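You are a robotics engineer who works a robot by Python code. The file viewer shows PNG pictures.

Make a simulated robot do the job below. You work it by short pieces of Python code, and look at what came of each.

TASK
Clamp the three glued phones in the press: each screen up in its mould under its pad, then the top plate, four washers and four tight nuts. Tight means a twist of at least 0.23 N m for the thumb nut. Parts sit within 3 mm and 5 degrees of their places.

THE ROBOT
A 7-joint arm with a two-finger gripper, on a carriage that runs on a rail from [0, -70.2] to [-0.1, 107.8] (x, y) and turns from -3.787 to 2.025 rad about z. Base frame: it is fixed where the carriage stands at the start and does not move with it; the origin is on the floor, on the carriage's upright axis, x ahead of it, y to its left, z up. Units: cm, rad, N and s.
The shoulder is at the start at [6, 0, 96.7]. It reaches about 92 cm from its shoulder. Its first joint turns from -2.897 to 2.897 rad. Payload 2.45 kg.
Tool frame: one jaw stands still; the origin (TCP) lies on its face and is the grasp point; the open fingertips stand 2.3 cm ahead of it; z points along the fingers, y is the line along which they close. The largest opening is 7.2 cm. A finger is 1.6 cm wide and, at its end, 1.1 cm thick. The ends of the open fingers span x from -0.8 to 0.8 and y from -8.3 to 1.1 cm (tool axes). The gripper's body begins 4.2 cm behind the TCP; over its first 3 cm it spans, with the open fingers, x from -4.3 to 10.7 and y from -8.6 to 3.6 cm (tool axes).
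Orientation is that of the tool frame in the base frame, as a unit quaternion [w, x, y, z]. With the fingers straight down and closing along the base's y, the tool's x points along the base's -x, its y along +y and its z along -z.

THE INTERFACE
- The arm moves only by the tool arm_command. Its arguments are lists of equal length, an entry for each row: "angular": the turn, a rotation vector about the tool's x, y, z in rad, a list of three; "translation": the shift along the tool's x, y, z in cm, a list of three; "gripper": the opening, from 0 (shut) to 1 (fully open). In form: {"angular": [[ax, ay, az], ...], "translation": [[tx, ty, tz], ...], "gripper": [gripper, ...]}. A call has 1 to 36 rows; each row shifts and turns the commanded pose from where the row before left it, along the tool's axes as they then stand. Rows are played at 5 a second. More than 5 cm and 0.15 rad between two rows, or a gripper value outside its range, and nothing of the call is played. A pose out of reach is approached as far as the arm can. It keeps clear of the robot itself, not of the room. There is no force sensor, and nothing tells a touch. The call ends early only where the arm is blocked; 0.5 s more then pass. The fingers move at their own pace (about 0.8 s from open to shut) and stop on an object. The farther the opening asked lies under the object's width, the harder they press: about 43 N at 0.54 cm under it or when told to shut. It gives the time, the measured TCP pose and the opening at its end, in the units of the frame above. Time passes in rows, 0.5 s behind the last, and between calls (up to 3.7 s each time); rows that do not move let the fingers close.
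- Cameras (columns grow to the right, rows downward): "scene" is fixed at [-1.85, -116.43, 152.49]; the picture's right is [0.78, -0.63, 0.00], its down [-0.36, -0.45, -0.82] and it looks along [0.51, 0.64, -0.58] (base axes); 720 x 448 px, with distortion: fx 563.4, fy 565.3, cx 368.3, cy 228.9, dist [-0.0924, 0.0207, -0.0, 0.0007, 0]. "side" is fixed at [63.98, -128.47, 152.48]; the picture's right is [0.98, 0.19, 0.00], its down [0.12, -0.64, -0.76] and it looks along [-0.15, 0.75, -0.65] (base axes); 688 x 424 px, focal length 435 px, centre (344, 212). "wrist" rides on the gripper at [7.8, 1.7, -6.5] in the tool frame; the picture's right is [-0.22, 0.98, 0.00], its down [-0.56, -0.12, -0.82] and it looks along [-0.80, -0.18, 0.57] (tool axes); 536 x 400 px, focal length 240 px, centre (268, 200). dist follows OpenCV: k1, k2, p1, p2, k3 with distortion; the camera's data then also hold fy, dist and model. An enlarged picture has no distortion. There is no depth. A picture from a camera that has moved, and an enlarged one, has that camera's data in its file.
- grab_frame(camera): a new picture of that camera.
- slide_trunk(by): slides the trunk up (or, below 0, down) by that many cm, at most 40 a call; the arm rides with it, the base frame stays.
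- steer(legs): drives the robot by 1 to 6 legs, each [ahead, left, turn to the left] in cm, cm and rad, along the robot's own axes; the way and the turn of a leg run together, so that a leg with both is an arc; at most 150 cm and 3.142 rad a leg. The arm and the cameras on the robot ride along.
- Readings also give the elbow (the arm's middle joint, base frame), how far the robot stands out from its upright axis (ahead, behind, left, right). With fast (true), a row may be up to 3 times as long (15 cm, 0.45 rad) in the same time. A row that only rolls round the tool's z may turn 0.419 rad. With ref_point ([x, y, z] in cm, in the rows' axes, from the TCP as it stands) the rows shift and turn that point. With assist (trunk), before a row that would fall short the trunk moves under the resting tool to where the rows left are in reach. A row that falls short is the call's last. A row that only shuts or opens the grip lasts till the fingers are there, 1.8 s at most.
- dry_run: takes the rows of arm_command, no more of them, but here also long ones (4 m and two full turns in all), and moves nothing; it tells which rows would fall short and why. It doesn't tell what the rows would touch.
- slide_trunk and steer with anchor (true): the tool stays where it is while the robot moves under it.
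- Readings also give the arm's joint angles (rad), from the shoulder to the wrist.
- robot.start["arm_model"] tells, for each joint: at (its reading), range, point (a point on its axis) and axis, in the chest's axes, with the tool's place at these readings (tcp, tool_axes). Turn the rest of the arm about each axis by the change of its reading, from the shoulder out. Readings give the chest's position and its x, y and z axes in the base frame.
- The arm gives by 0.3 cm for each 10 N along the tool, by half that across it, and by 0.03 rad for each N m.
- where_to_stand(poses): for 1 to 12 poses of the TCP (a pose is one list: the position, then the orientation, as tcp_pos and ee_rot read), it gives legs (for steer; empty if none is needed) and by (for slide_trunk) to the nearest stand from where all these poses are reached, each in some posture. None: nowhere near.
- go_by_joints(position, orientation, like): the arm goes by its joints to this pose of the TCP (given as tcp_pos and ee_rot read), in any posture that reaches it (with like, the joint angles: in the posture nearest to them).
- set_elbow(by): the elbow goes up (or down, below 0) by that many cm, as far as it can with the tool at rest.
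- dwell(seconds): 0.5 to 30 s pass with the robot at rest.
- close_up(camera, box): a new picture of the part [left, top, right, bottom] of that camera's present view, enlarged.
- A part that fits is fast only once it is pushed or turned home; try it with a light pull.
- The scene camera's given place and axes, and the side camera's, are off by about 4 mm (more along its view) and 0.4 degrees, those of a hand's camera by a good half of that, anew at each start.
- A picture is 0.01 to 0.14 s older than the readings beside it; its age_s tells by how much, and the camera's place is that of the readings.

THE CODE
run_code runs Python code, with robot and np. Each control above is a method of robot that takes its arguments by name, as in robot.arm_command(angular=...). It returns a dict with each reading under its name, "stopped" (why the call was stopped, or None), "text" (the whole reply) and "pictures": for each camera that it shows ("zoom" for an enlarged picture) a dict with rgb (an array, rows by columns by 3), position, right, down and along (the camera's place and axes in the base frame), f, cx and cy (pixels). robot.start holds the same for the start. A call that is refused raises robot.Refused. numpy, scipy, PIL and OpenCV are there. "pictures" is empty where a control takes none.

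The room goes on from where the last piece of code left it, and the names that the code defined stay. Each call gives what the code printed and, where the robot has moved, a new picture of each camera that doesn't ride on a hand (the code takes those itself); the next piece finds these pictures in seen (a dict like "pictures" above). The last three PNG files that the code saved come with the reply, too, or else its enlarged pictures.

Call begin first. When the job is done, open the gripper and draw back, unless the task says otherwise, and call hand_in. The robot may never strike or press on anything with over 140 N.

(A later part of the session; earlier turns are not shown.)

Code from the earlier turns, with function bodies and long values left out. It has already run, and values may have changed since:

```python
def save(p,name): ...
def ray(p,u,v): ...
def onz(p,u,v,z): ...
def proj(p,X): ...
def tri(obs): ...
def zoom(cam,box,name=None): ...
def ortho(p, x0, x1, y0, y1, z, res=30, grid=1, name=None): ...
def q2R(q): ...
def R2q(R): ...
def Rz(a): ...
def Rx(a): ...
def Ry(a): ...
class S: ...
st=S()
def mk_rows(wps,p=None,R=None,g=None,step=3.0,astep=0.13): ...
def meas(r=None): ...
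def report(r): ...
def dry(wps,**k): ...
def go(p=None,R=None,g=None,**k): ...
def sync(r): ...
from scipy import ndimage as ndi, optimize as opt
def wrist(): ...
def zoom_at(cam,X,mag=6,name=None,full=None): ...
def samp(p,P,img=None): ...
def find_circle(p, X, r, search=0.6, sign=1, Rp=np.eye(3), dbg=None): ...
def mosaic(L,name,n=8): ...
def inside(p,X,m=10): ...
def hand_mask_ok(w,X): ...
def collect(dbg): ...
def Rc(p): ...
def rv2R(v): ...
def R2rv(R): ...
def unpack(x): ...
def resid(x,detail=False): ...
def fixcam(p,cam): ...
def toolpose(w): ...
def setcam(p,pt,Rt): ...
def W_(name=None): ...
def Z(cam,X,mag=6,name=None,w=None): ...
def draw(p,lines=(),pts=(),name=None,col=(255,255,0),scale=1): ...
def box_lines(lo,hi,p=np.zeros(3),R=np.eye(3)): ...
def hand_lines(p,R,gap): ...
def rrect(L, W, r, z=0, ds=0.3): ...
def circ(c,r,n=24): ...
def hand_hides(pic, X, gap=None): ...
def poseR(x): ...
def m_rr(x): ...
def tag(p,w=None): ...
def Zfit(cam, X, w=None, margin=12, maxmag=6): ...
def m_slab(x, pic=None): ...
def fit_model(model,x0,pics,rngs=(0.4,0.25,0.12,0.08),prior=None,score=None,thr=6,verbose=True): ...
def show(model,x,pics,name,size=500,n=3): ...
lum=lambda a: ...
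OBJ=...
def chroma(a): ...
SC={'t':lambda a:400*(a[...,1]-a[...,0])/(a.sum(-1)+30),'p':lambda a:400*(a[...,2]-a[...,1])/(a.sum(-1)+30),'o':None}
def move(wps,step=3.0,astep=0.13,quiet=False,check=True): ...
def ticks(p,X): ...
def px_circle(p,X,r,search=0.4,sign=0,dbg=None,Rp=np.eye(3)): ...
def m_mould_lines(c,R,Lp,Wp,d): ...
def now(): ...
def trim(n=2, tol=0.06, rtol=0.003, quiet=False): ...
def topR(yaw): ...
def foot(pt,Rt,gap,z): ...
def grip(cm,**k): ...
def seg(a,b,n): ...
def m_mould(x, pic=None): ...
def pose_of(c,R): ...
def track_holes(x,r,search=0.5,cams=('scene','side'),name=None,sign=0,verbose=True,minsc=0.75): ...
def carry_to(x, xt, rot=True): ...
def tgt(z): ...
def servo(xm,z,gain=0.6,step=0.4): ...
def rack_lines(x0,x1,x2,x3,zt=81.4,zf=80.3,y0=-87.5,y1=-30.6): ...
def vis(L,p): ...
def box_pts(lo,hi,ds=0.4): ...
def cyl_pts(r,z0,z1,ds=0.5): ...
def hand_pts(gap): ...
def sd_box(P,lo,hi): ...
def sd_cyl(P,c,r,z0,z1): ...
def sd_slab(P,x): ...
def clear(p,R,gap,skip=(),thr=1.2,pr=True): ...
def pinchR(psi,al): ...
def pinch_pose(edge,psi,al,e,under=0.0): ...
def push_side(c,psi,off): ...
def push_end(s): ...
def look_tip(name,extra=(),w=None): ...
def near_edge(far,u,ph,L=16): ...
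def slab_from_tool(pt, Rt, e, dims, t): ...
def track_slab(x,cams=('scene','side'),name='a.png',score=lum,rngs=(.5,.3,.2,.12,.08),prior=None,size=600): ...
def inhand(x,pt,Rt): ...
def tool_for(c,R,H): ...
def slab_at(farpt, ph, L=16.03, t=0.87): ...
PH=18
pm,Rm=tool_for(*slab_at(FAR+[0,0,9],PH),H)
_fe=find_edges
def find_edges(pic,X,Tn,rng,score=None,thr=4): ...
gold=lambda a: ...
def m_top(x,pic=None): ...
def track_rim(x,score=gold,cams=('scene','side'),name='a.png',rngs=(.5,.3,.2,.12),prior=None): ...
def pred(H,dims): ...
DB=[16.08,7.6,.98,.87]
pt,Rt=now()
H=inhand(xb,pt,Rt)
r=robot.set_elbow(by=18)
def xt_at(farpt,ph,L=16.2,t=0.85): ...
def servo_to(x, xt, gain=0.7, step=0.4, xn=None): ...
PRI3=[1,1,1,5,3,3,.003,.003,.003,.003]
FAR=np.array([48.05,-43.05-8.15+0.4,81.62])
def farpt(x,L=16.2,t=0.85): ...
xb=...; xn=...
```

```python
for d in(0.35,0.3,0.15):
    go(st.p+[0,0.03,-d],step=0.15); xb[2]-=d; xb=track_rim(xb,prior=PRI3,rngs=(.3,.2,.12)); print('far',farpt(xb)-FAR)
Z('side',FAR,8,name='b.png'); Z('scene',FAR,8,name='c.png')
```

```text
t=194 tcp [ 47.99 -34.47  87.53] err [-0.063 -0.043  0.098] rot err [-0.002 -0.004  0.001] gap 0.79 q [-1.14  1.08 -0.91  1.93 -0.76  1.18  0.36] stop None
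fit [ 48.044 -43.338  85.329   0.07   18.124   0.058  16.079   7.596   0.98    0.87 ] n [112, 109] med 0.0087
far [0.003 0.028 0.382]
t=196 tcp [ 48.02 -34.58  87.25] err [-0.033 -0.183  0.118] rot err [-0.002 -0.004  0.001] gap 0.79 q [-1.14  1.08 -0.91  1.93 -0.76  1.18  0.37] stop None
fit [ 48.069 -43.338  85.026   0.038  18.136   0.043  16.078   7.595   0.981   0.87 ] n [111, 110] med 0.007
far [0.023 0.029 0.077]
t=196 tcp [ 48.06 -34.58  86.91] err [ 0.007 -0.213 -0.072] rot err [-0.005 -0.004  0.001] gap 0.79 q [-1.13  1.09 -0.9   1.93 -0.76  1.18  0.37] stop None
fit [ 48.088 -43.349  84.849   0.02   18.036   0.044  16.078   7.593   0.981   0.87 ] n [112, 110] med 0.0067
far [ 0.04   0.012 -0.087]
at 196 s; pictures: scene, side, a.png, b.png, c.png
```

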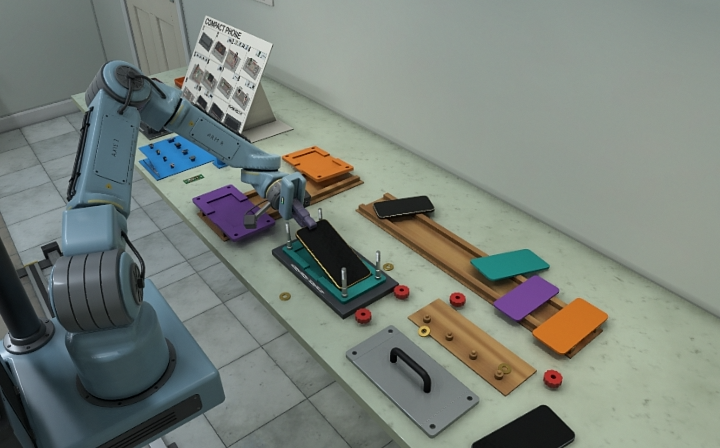

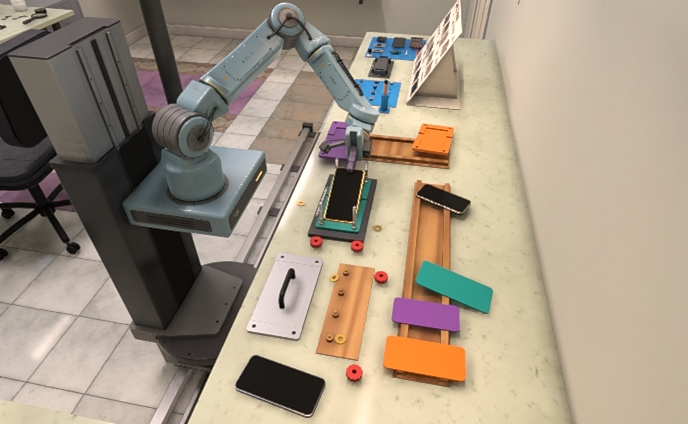

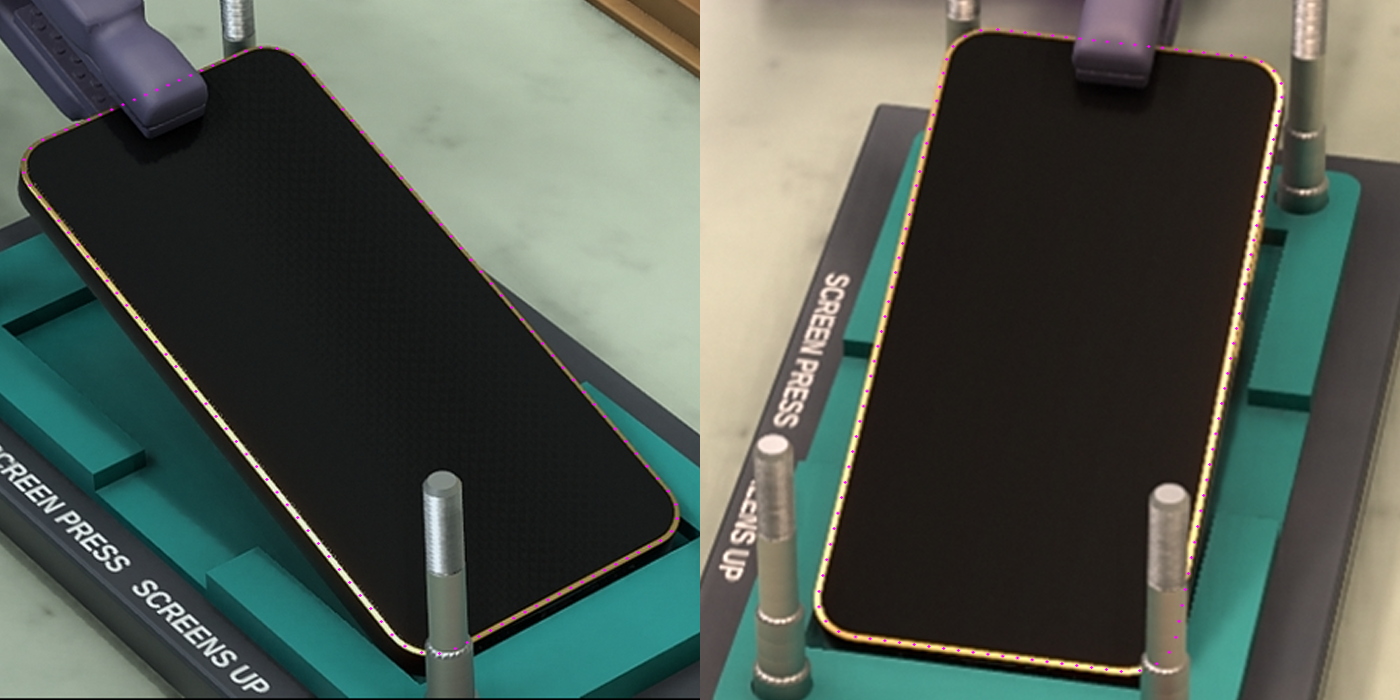

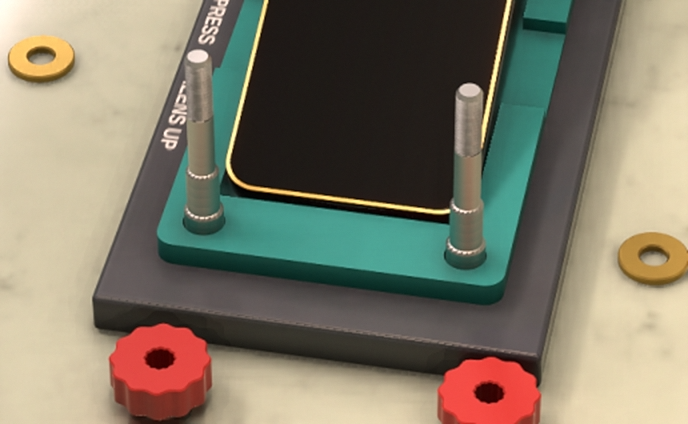

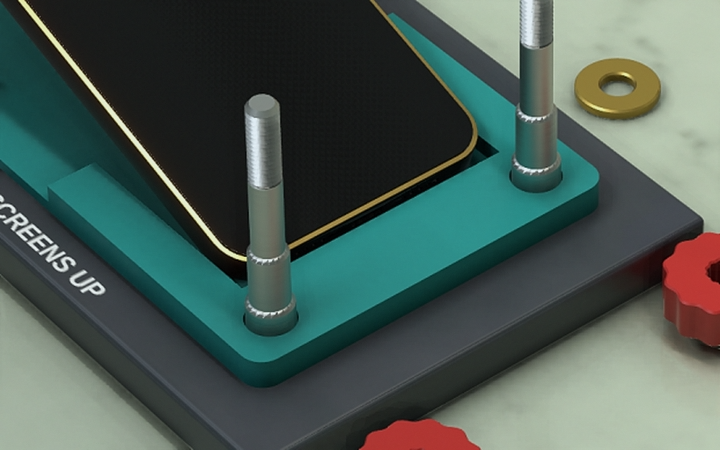

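```python
go(st.p+[0,0,0.05]); grip(1.3); grip(3.2)
xb=track_rim(xb,prior=PRI3,rngs=(.3,.2,.12),name=None); far=farpt(xb); print('far',far-FAR)
pt,Rt=now(); En=xb[:3]+poseR(xb)@[0,8.1,-0.85]; et=Rt.T@(En-pt); print('edge in tool',et)
bias=st.p-pt; print(bias)
e_=2.33-et[2]; uS=np.array([0,-1.,0]); ph0=xb[4]
E0=st.p+st.R@[0,0,et[2]]
def edge_path(s): 
    d=near_edge(far,uS,ph0+(9.0-ph0)*s,16.2)-near_edge(far,uS,ph0,16.2)+[0,-0.2*s,0]; return E0+d
R_s=st.R.copy(); wps=[]
for s in np.linspace(0.05,1,20):
    R=Rx(38*min(1,s*1.15))@R_s; wps.append((edge_path(s)-R@[0,0,et[2]],R))
for wp in wps[3::4]: clear(wp[0],wp[1],3.2,skip=('big',),thr=2.2)
print(wps[-1][1][:,2])
move(wps[:10],step=0.3,astep=0.04)
xb[4]=13.5; xb[:3]=slab_at(far,13.5,16.2,.85)[0]; xb=track_rim(xb,prior=PRI3); print('far',farpt(xb)-FAR); look_tip('b.png')
```

```text
t=197 tcp [ 47.99 -34.34  87.06] err [-0.063  0.027  0.028] rot err [-0.002 -0.004  0.001] gap 0.79 q [-1.14  1.09 -0.9   1.93 -0.76  1.18  0.37] stop None
t=197 tcp [ 48.   -34.34  87.04] err [-0.053  0.027  0.008] rot err [-0.001 -0.004  0.001] gap 1.27 q [-1.14  1.09 -0.9   1.93 -0.76  1.18  0.37] stop None
t=198 tcp [ 48.   -34.33  87.02] err [-0.053  0.037 -0.012] rot err [-0.001 -0.004  0.001] gap 3.25 q [-1.14  1.09 -0.9   1.93 -0.76  1.18  0.37] stop None
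fit [ 48.022 -43.282  84.864   0.024  18.138   0.026  16.077   7.591   0.981   0.87 ] n [121, 118] med 0.0063
far [-0.025  0.085 -0.085]
edge in tool [-0.004  0.174  1.069]
[ 0.04  -0.013 -0.036]
[]
[(2.13, 'fixed', 'stack')]
[(1.57, 'fixed', 'stack')]
[(1.04, 'fixed', 'stack'), (1.96, 'fixed', 'base'), (1.97, 'bbox', 'posts'), (2.06, 'body', 'posts')]
[(0.53, 'fixed', 'stack'), (1.45, 'fixed', 'base'), (1.53, 'bbox', 'posts'), (1.8, 'body', 'posts')]
[-0.    -0.564 -0.826]
t=200 tcp [ 47.97 -34.35  86.23] err [-0.083 -0.042  0.085] rot err [-0.008 -0.     0.003] gap 3.21 q [-1.02  0.87 -0.78  1.99 -0.6   0.97  0.36] stop None
fit [ 48.029 -43.397  84.175   0.025  12.983  -0.035  16.077   7.589   0.981   0.87 ] n [112, 109] med 0.0101
far [-0.017 -0.299 -0.093]
at 200 s; pictures: scene, side, a.png, b.png
```

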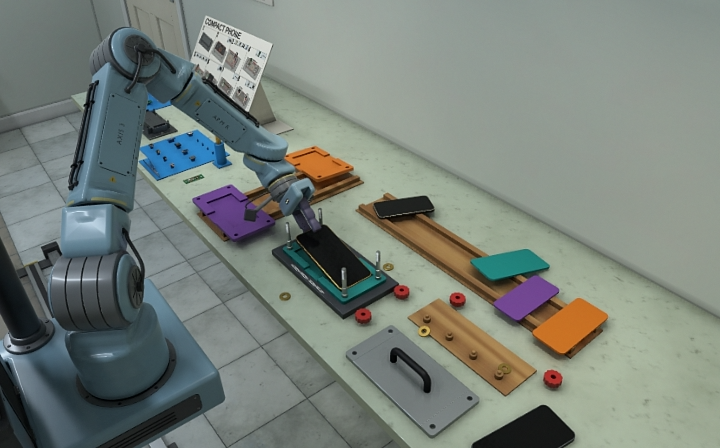

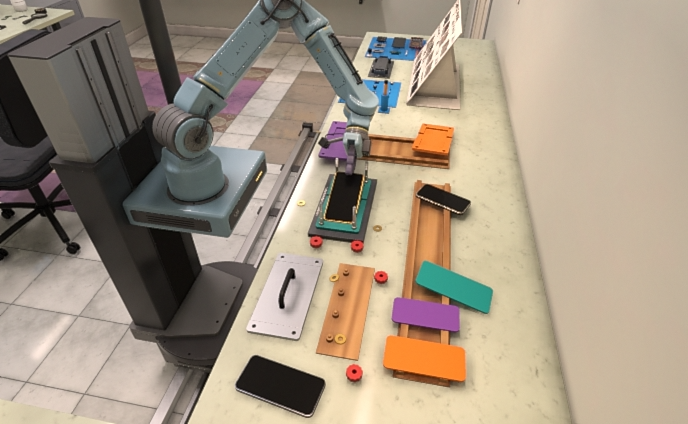

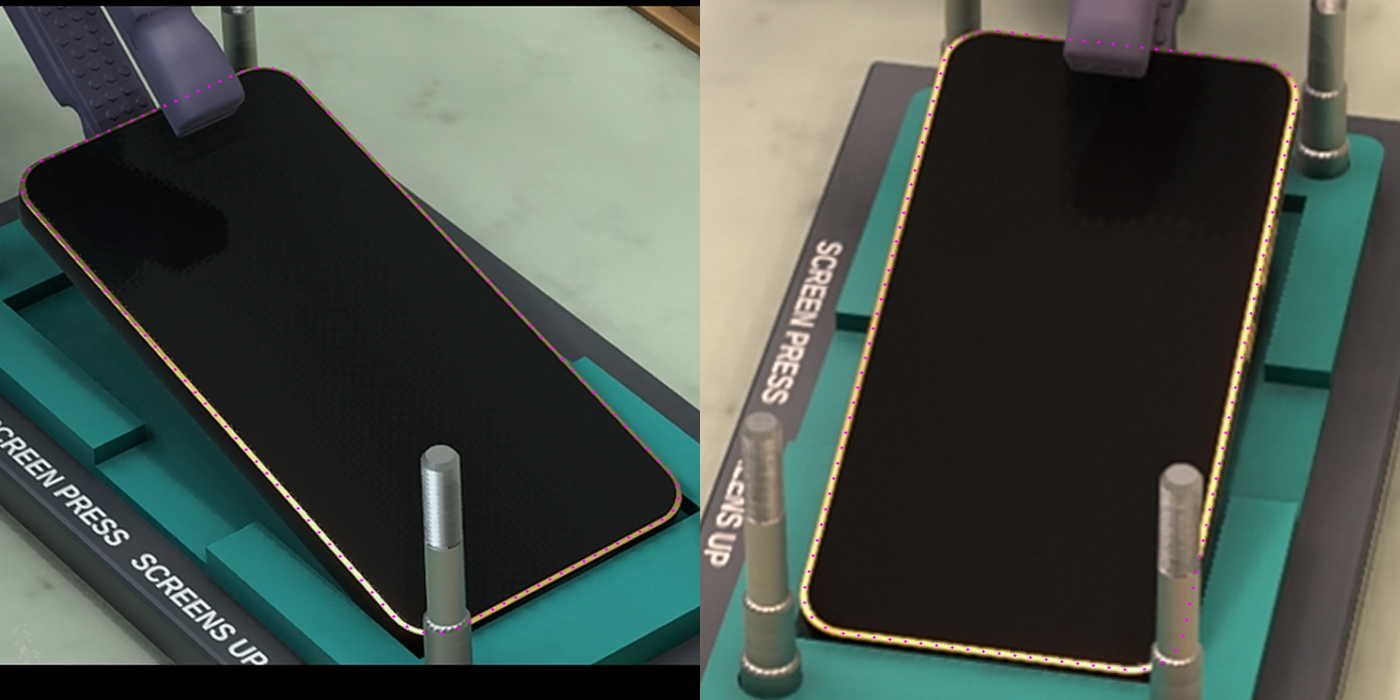

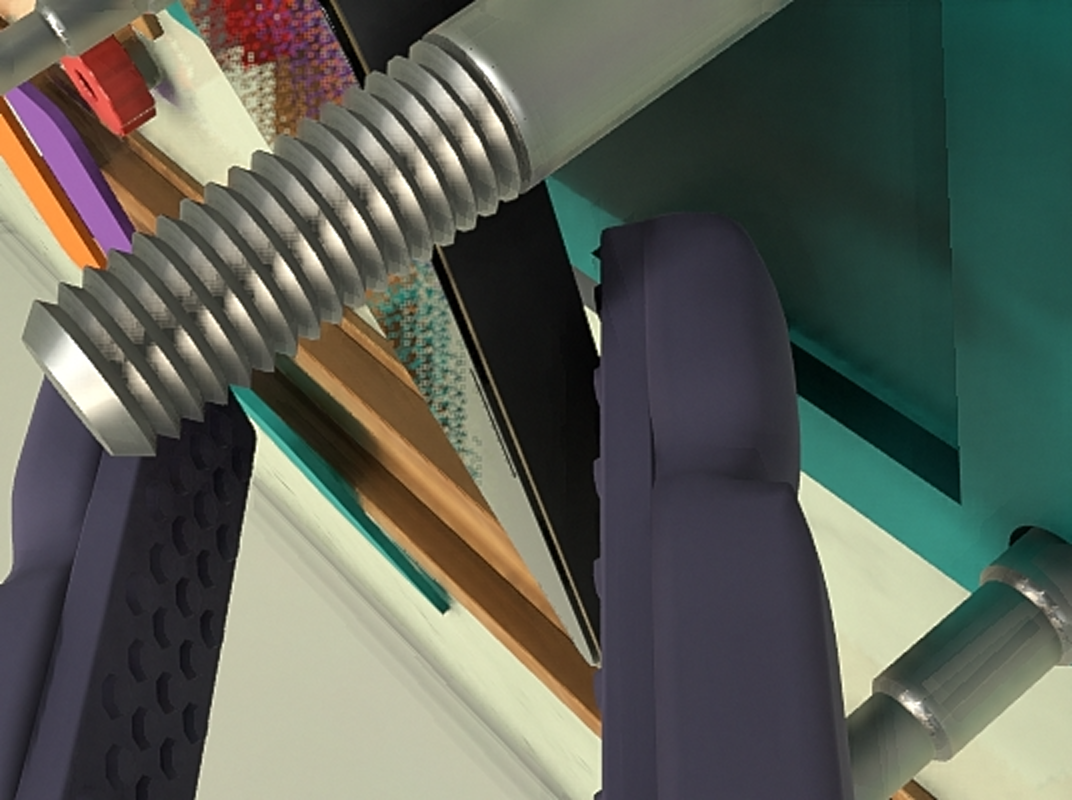

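```python
grip(5.5)
move(wps[10:],step=0.3,astep=0.04)
far=farpt(xb); xb[4]=8.3; xb[:3]=slab_at(far,8.3,16.2,.85)[0]; xb=track_rim(xb,prior=PRI3); print('far',farpt(xb)-FAR)
pt,Rt=now(); En=xb[:3]+poseR(xb)@[0,8.1,-0.85]; print('edge',En,'in tool',Rt.T@(En-pt),'tip',pt+Rt@[0,0,2.33],pt+Rt@[0,1,2.3]); look_tip('b.png'); clear(pt,Rt,5.5,skip=('big',),thr=2)
```

```text
t=201 tcp [ 47.97 -34.35  86.21] err [-0.083 -0.042  0.065] rot err [-0.008 -0.     0.003] gap 5.48 q [-1.02  0.87 -0.78  1.99 -0.6   0.97  0.36] stop None
t=203 tcp [ 48.02 -34.5   85.15] err [-0.033 -0.123  0.07 ] rot err [-0.011 -0.    -0.001] gap 5.52 q [-0.87  0.74 -0.66  2.04 -0.45  0.8   0.3 ] stop None
fit [ 48.01  -43.255  83.539   0.142   8.299   0.07   16.077   7.587   0.982   0.87 ] n [110, 101] med 0.0088
far [-0.022 -0.347 -0.091]
edge [ 47.989 -35.117  83.867] in tool [0.058 0.216 1.411] tip [ 48.047 -35.82   83.236] [ 48.048 -34.982  82.69 ]
[(0.6, 'fixed', 'stack'), (1.52, 'fixed', 'base'), (1.54, 'bbox', 'posts'), (1.8, 'body', 'posts')]
at 203 s; pictures: scene, side, a.png, b.png
```

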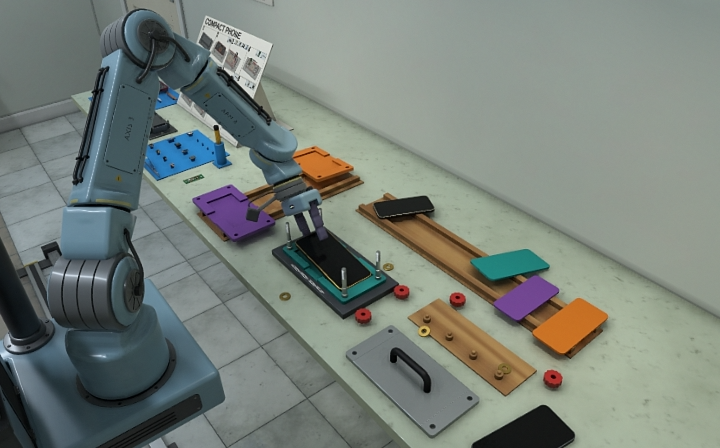

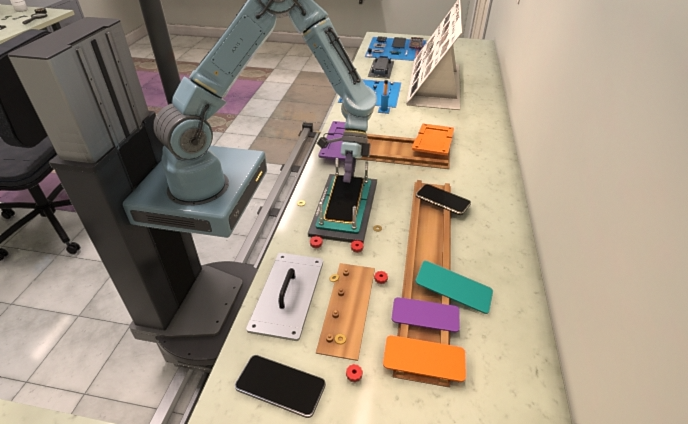

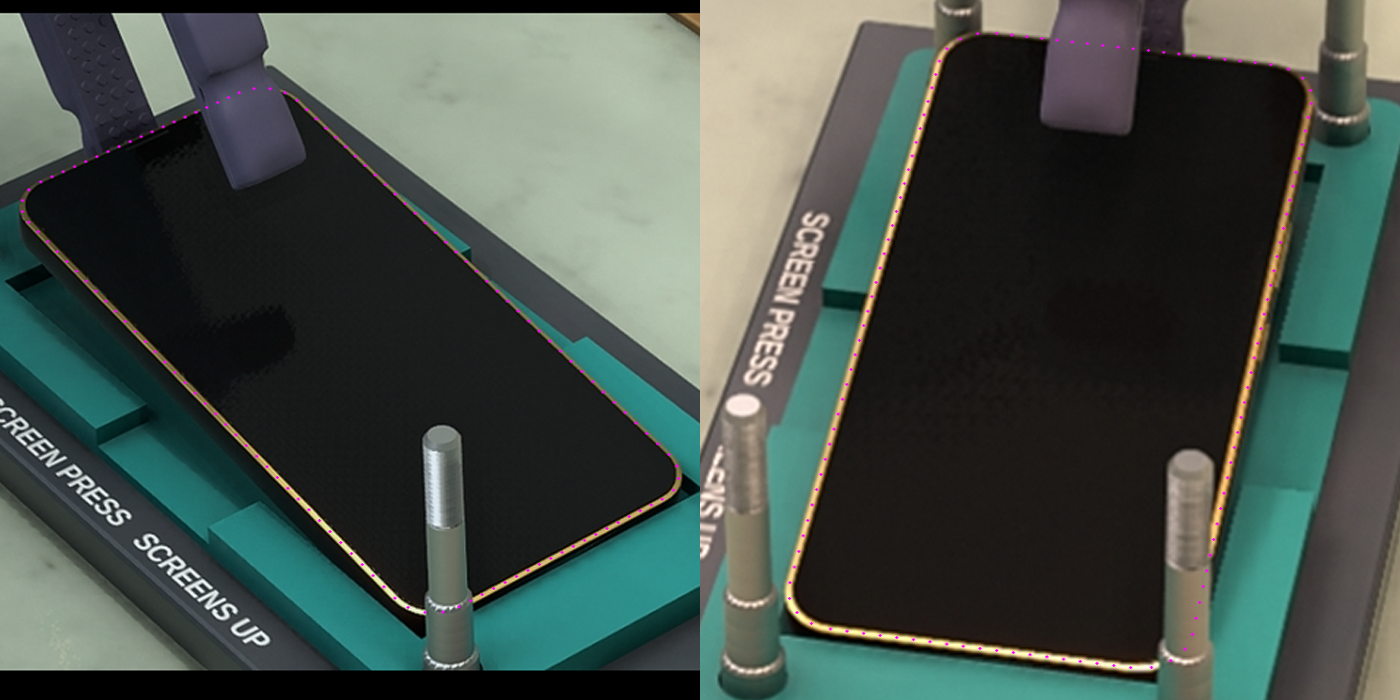

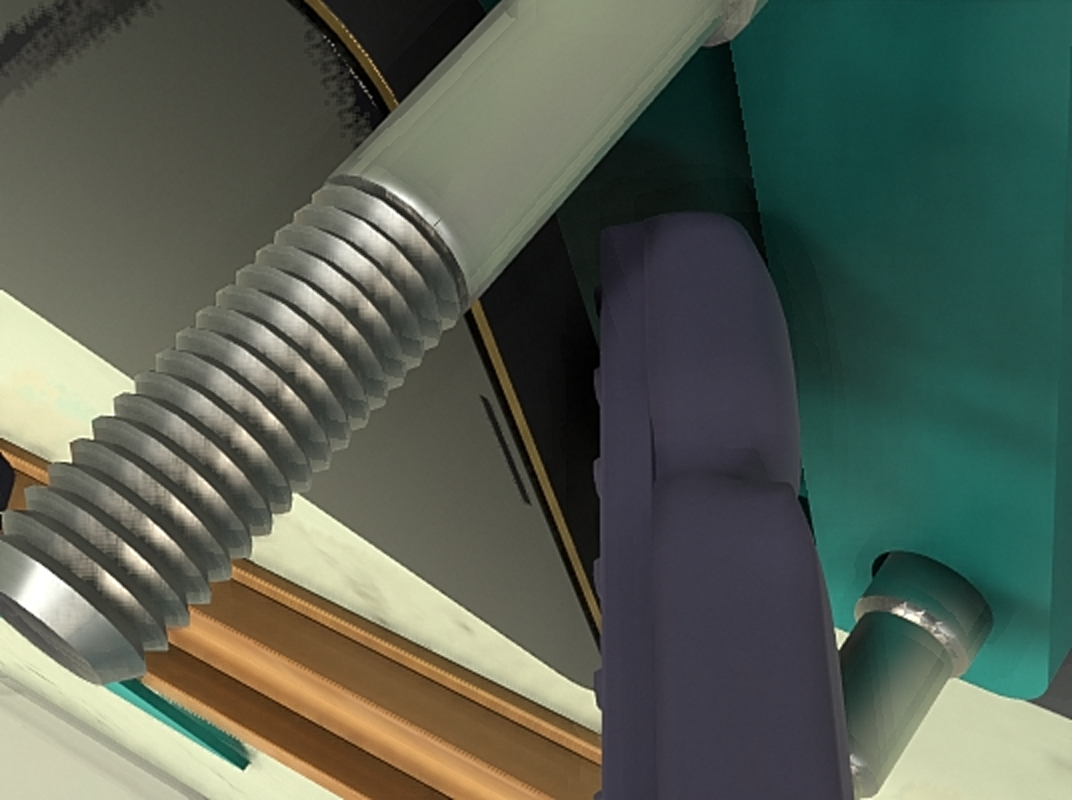

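```python
go(st.p+[0.03,0.08,-0.47],step=0.1)
go(st.p+[0,1.15,0],step=0.07)
go(st.p+[0,0.6,0.6],step=0.3); go(st.p+[0,2,6],step=1.5)
xb=track_rim(np.r_[48.05,-43.05,82.45,0,0,0,DB],prior=PRI3); W_('b.png')
```

```text
t=204 tcp [ 48.1  -34.24  84.7 ] err [0.017 0.057 0.09 ] rot err [-0.011 -0.002 -0.   ] gap 5.52 q [-0.87  0.75 -0.65  2.04 -0.44  0.79  0.3 ] stop None
t=208 tcp [ 47.99 -33.17  84.66] err [-0.093 -0.023  0.05 ] rot err [-0.013 -0.002  0.002] gap 5.52 q [-0.88  0.75 -0.65  2.02 -0.44  0.82  0.31] stop None
t=209 tcp [ 48.1  -32.65  85.14] err [ 0.017 -0.103 -0.07 ] rot err [-0.009 -0.002  0.002] gap 5.52 q [-0.89  0.74 -0.65  2.01 -0.45  0.84  0.3 ] stop None
t=210 tcp [ 48.06 -30.68  91.35] err [-0.023 -0.133  0.14 ] rot err [-0.009 -0.002  0.002] gap 5.52 q [-0.96  0.64 -0.68  1.95 -0.52  1.05  0.23] stop None
fit [ 48.046 -43.027  82.363   0.02   -0.162   0.24   16.08    7.598   0.98    0.87 ] n [112, 98] med 0.0087
at 210 s; pictures: scene, side, a.png, b.png
```

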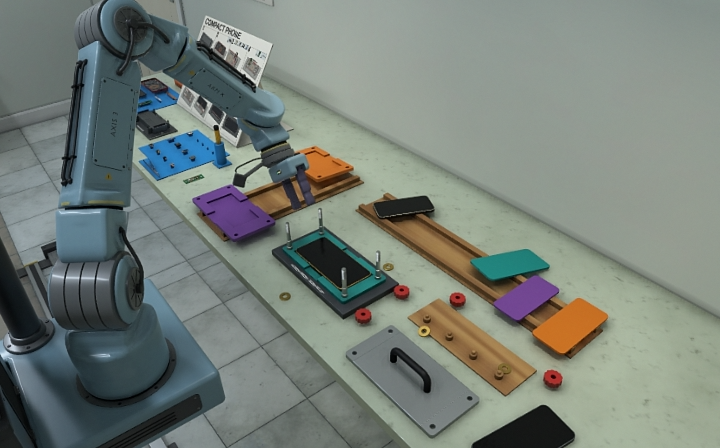

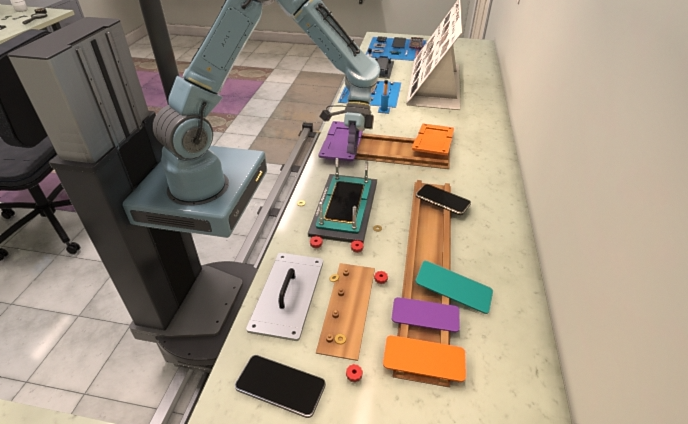

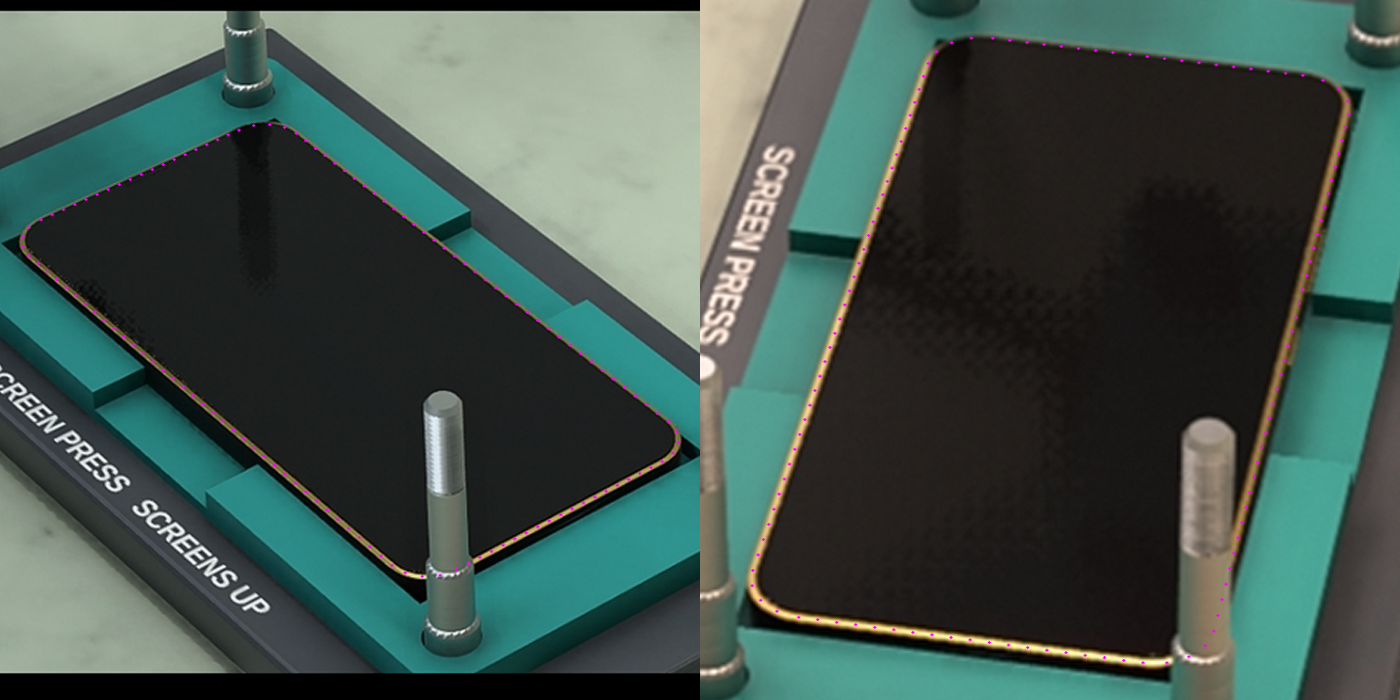

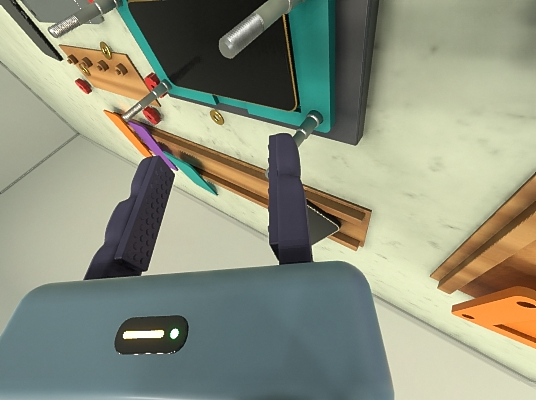

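```python
OBJ['big']=xb.copy(); OBJ['big'][2]=82.42; st.stack=82.45
move([(st.p+[0,0,8],None),([58,-48,101],pinchR(-45,45),3.2/7.2),([62,-62,97],pinchR(-12,36))],step=2.5); print(st.last['elbow'])
x=track_slab(np.r_[OBJ['pad_t'][:6],15.8,7.25,.94,.4],score=SC['t'],prior=[1,1,1,5,3,3,.2,.2,.1,.03],cams=('scene','side'))
```

```text
t=215 tcp [ 61.99 -62.    97.08] err [-0.01 -0.    0.08] rot err [-0.007 -0.006  0.001] gap 3.19 q [-0.27  0.68 -0.95  2.   -0.78 -0.81 -0.2 ] stop None
[33.5, -36.62, 126.61]
fit [ 75.735 -65.629  81.714  77.989   9.593   1.605  15.789   7.259   0.97    0.41 ] n [122, 124] med 0.0087
at 215 s; pictures: scene, side, a.png
```

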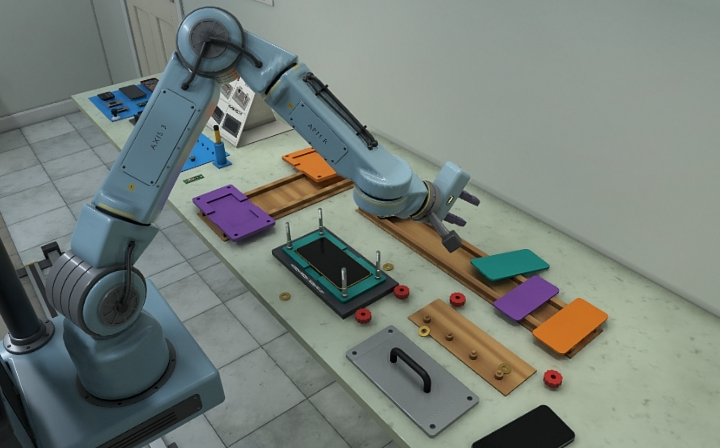

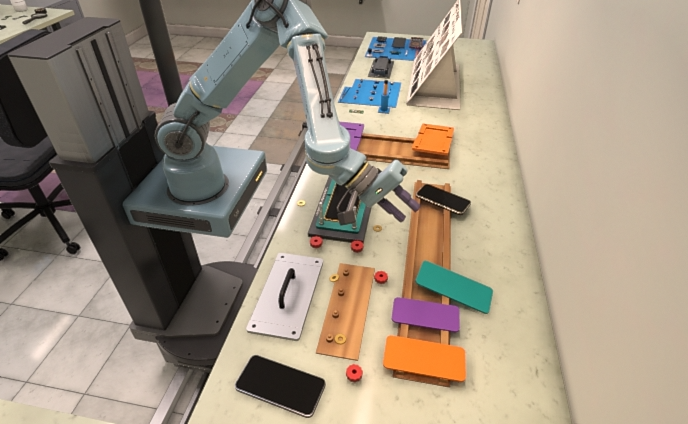

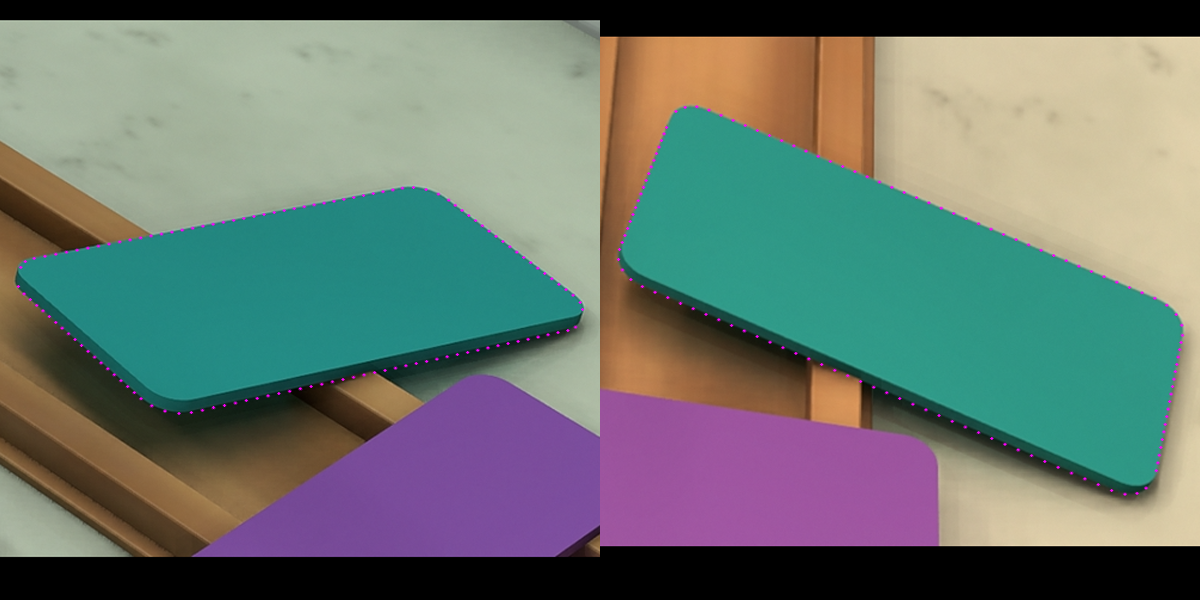

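```python
OBJ['pad_t']=x; edge=x[:3]+poseR(x)@[0,7.9,-0.4]; psi=x[3]-90; AL=36; print(edge,psi)
for e in(-3,0,1,2.0): clear(*pinch_pose(edge,psi,AL,e,0.08),3.6,thr=2.5)
p,R=pinch_pose(edge,psi,AL,-3,0.1)
go(p+[0,0,3],R,g=3.8/7.2,step=1.5); go(p,R,step=1); trim()
go(*pinch_pose(edge,psi,AL,-0.5,0.1),step=0.5); print(now()[0]-st.p,st.last['elbow'])
look_tip('a.png',[m_slab(x)[0],np.array([edge+poseR(x)@[a,0,0] for a in(-1,0,1)])])
Z('side',edge+[-5,0,3],4,name='b.png')
```

```text
[ 68.048 -64.005  82.636] -12.011181682756416
[(2.18, 'fixed', 'railW')]
[(0.06, 'fixed', 'pad_t'), (0.43, 'fixed', 'railW'), (1.52, 'fixed', 'floor'), (1.81, 'fixed', 'table')]
[(0.05, 'fixed', 'pad_t'), (0.19, 'fixed', 'railW'), (0.94, 'fixed', 'floor'), (1.23, 'fixed', 'table'), (2.09, 'body', 'n3'), (2.28, 'moving', 'pad_t')]
[(0.05, 'fixed', 'pad_t'), (0.06, 'fixed', 'railW'), (0.35, 'fixed', 'floor'), (0.64, 'fixed', 'table'), (1.72, 'body', 'n3'), (1.84, 'moving', 'pad_t')]
t=216 tcp [ 63.74 -62.97  88.82] err [-0.033  0.125  0.132] rot err [-0.007 -0.006  0.001] gap 3.82 q [-0.2   0.88 -0.87  1.97 -0.53 -0.93 -0.3 ] stop None
t=217 tcp [ 63.78 -63.24  85.88] err [ 0.007 -0.145  0.192] rot err [-0.007 -0.006  0.001] gap 3.82 q [-0.18  0.94 -0.84  1.97 -0.44 -0.97 -0.33] stop None
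trim 1 err [0.087 0.    0.063] rot [-0.002 -0.002 -0.001]
t=220 tcp [ 65.88 -63.5   84.37] err [0.128 0.016 0.151] rot err [-0.002 -0.001 -0.003] gap 3.82 q [-0.16  0.99 -0.83  1.89 -0.45 -0.95 -0.3 ] stop None
[0.138 0.033 0.178] [41.22, -37.79, 116.64]
at 220 s; pictures: scene, side, a.png, b.png
```

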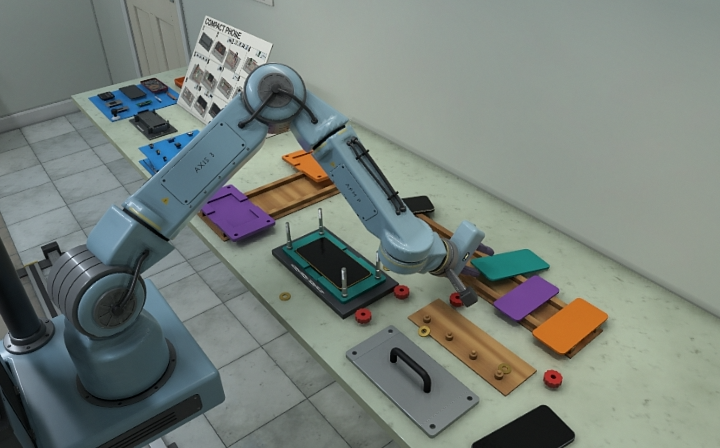

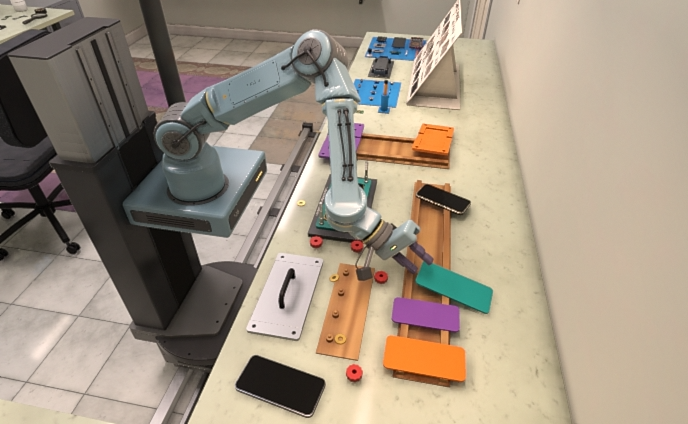

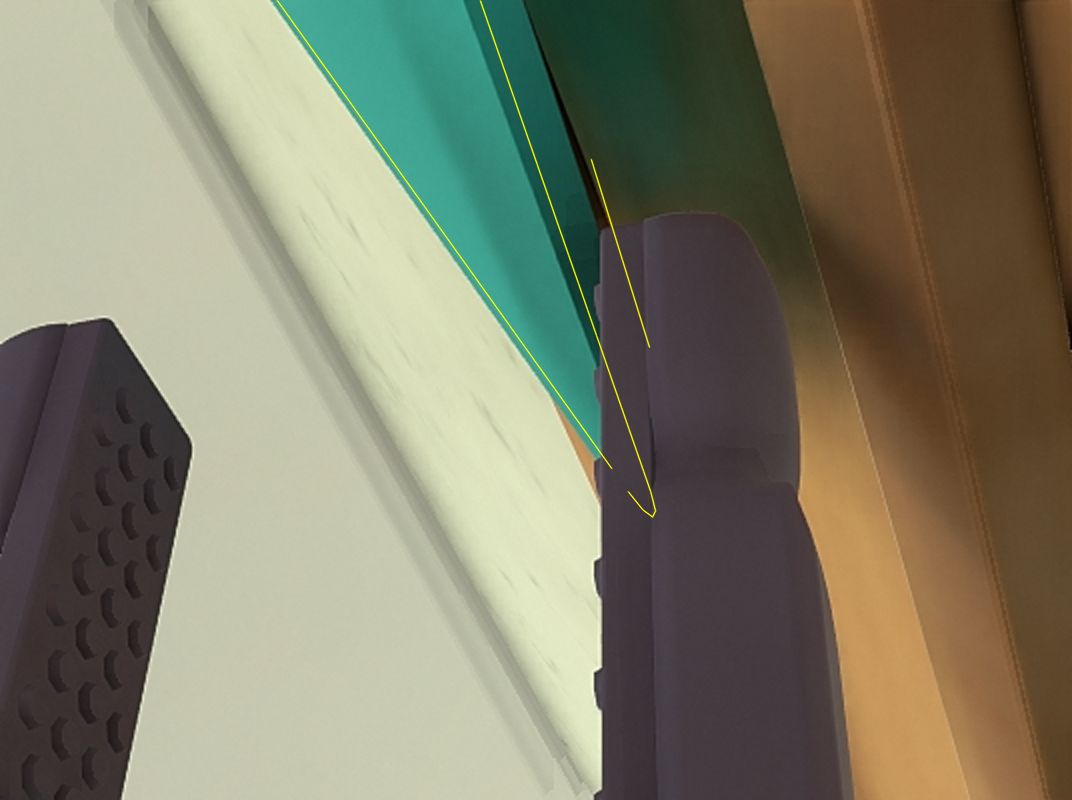

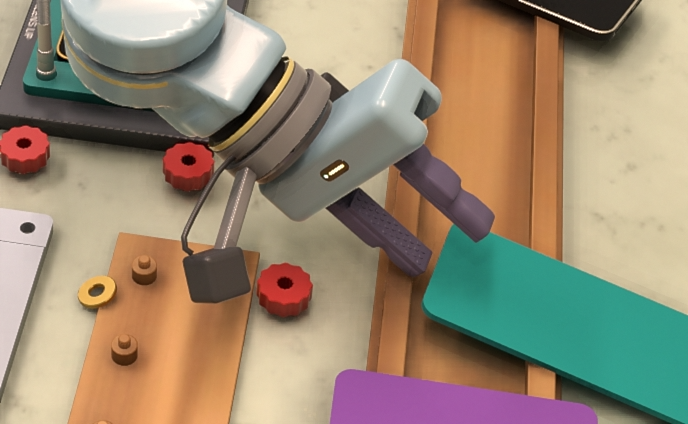

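```python
go(*pinch_pose(edge,psi,AL,-0.3,0.27),step=0.25)
go(*pinch_pose(edge,psi,AL,0.6,0.27),step=0.25); print(st.R.T@(now()[0]-st.p))
go(*pinch_pose(edge,psi,AL,2.05,0.24),step=0.25); print(st.R.T@(now()[0]-st.p))
look_tip('a.png',[m_slab(x)[0],np.array([edge+poseR(x)@[a,0,0] for a in(-1,0,1)])])
z=Z('side',edge+[5,0,1],5); draw(z,[m_slab(x)[0]],name='b.png',scale=1.4)
```

```text
t=220 tcp [ 65.87 -63.49  83.98] err [0.058 0.039 0.016] rot err [-0.002 -0.001 -0.003] gap 3.82 q [-0.16  1.   -0.82  1.89 -0.44 -0.95 -0.3 ] stop None
t=222 tcp [ 66.64 -63.64  83.42] err [ 0.116  0.04  -0.015] rot err [-0.002 -0.001 -0.003] gap 3.82 q [-0.15  1.02 -0.82  1.86 -0.44 -0.94 -0.3 ] stop None
[-0.098 -0.131  0.103]
t=223 tcp [ 67.82 -64.11  82.73] err [ 0.131 -0.182  0.123] rot err [-0.002 -0.001 -0.003] gap 3.82 q [-0.14  1.04 -0.8   1.82 -0.44 -0.92 -0.29] stop None
[ 0.111 -0.103  0.06 ]
at 223 s; pictures: scene, side, a.png, b.png
```

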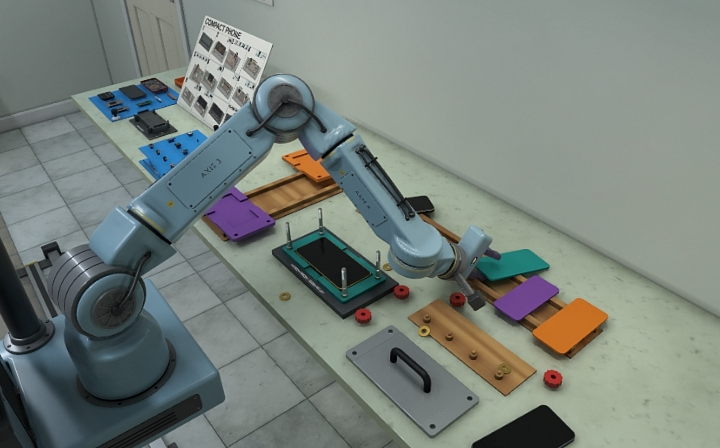

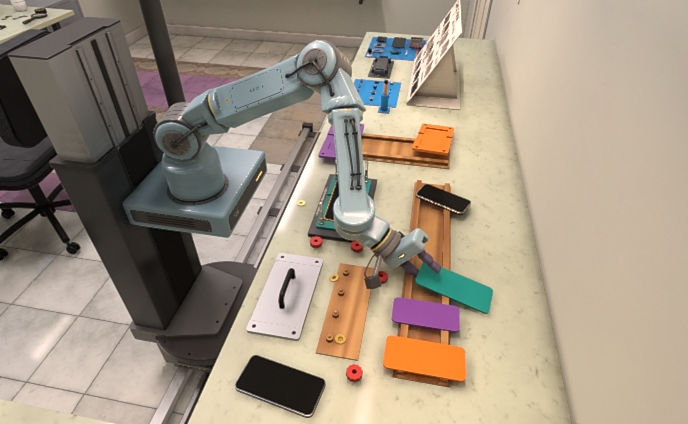

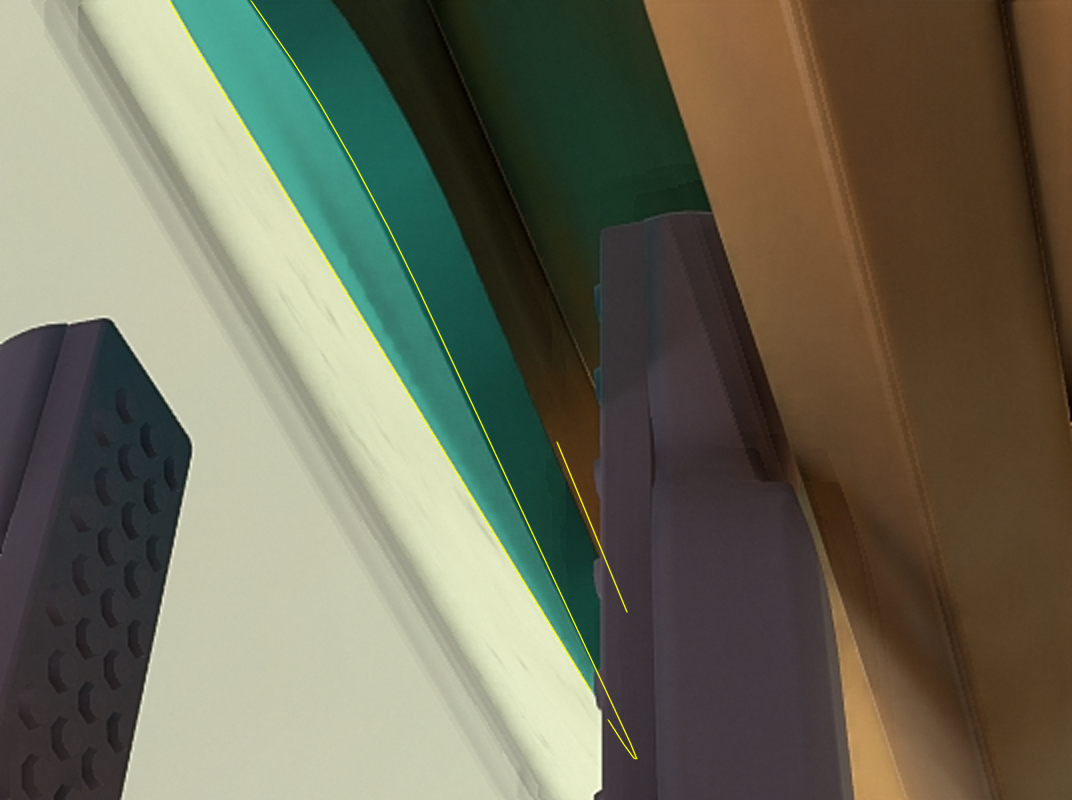

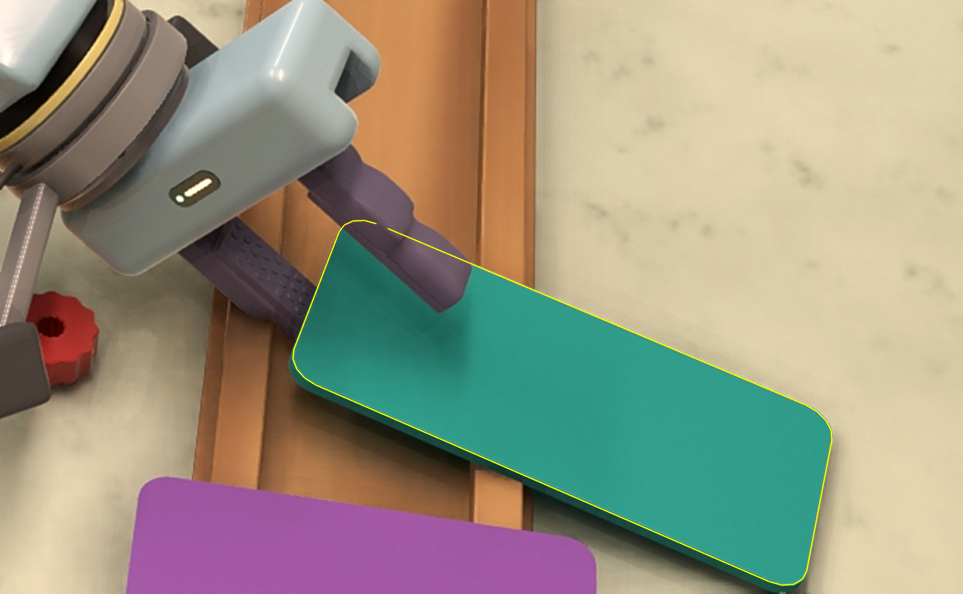

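```python
u=Rz(psi)[:,0]; ph0=9.6
e0=edge+u*0.15; far=e0+u*15.8*np.cos(np.radians(ph0))-[0,0,15.8*np.sin(np.radians(ph0))]
wps=[pinch_pose(e0,psi,AL,2.05,0.2)+(2.6/7.2,)]
for s in np.linspace(0.1,1,10):
    wps.append(pinch_pose(near_edge(far,u,ph0+(23-ph0)*s,15.8),psi,AL+(23.5-AL)*s,2.05,0.2))
move(wps,step=0.3,astep=0.03)
look_tip('a.png')
grip(0.9); grip(0.05)
go(st.p+[0,0,2],step=0.4)
pt,Rt=now(); DP=[15.8,7.28,.97]; x0=slab_from_tool(pt,Rt,1.9,DP,.4); x=track_slab(x0,score=SC['t'],name='b.png'); print(x0)
H=inhand(x,pt,Rt); print(H[0])
```

```text
t=228 tcp [ 68.95 -64.15  86.08] err [ 0.072  0.031 -0.023] rot err [-0.002 -0.001  0.001] gap 2.61 q [-0.15  1.04 -0.82  1.84 -0.15 -1.1  -0.39] stop None
t=229 tcp [ 68.95 -64.14  86.07] err [ 0.072  0.041 -0.033] rot err [-0.002 -0.001  0.001] gap 0.79 q [-0.15  1.04 -0.82  1.84 -0.15 -1.1  -0.4 ] stop None
t=229 tcp [ 68.96 -64.15  86.13] err [0.082 0.031 0.027] rot err [-0.005 -0.008 -0.001] gap 0.39 q [-0.15  1.04 -0.81  1.84 -0.14 -1.1  -0.4 ] stop None
t=231 tcp [ 68.86 -64.17  88.14] err [-0.018  0.011  0.037] rot err [-0.001 -0.001 -0.001] gap 0.39 q [-0.16  1.   -0.83  1.84 -0.2  -1.06 -0.39] stop None
fit [ 76.38  -65.765  85.17   78.244  23.559   0.314  15.8     7.279   0.97    0.399] n [93, 110] med 0.009
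[ 76.531 -65.778  85.215  77.942  23.448   0.105  15.8     7.28    0.97    0.4  ]
[ 0.018 -0.298  8.21 ]
at 231 s; pictures: scene, side, a.png, b.png
```

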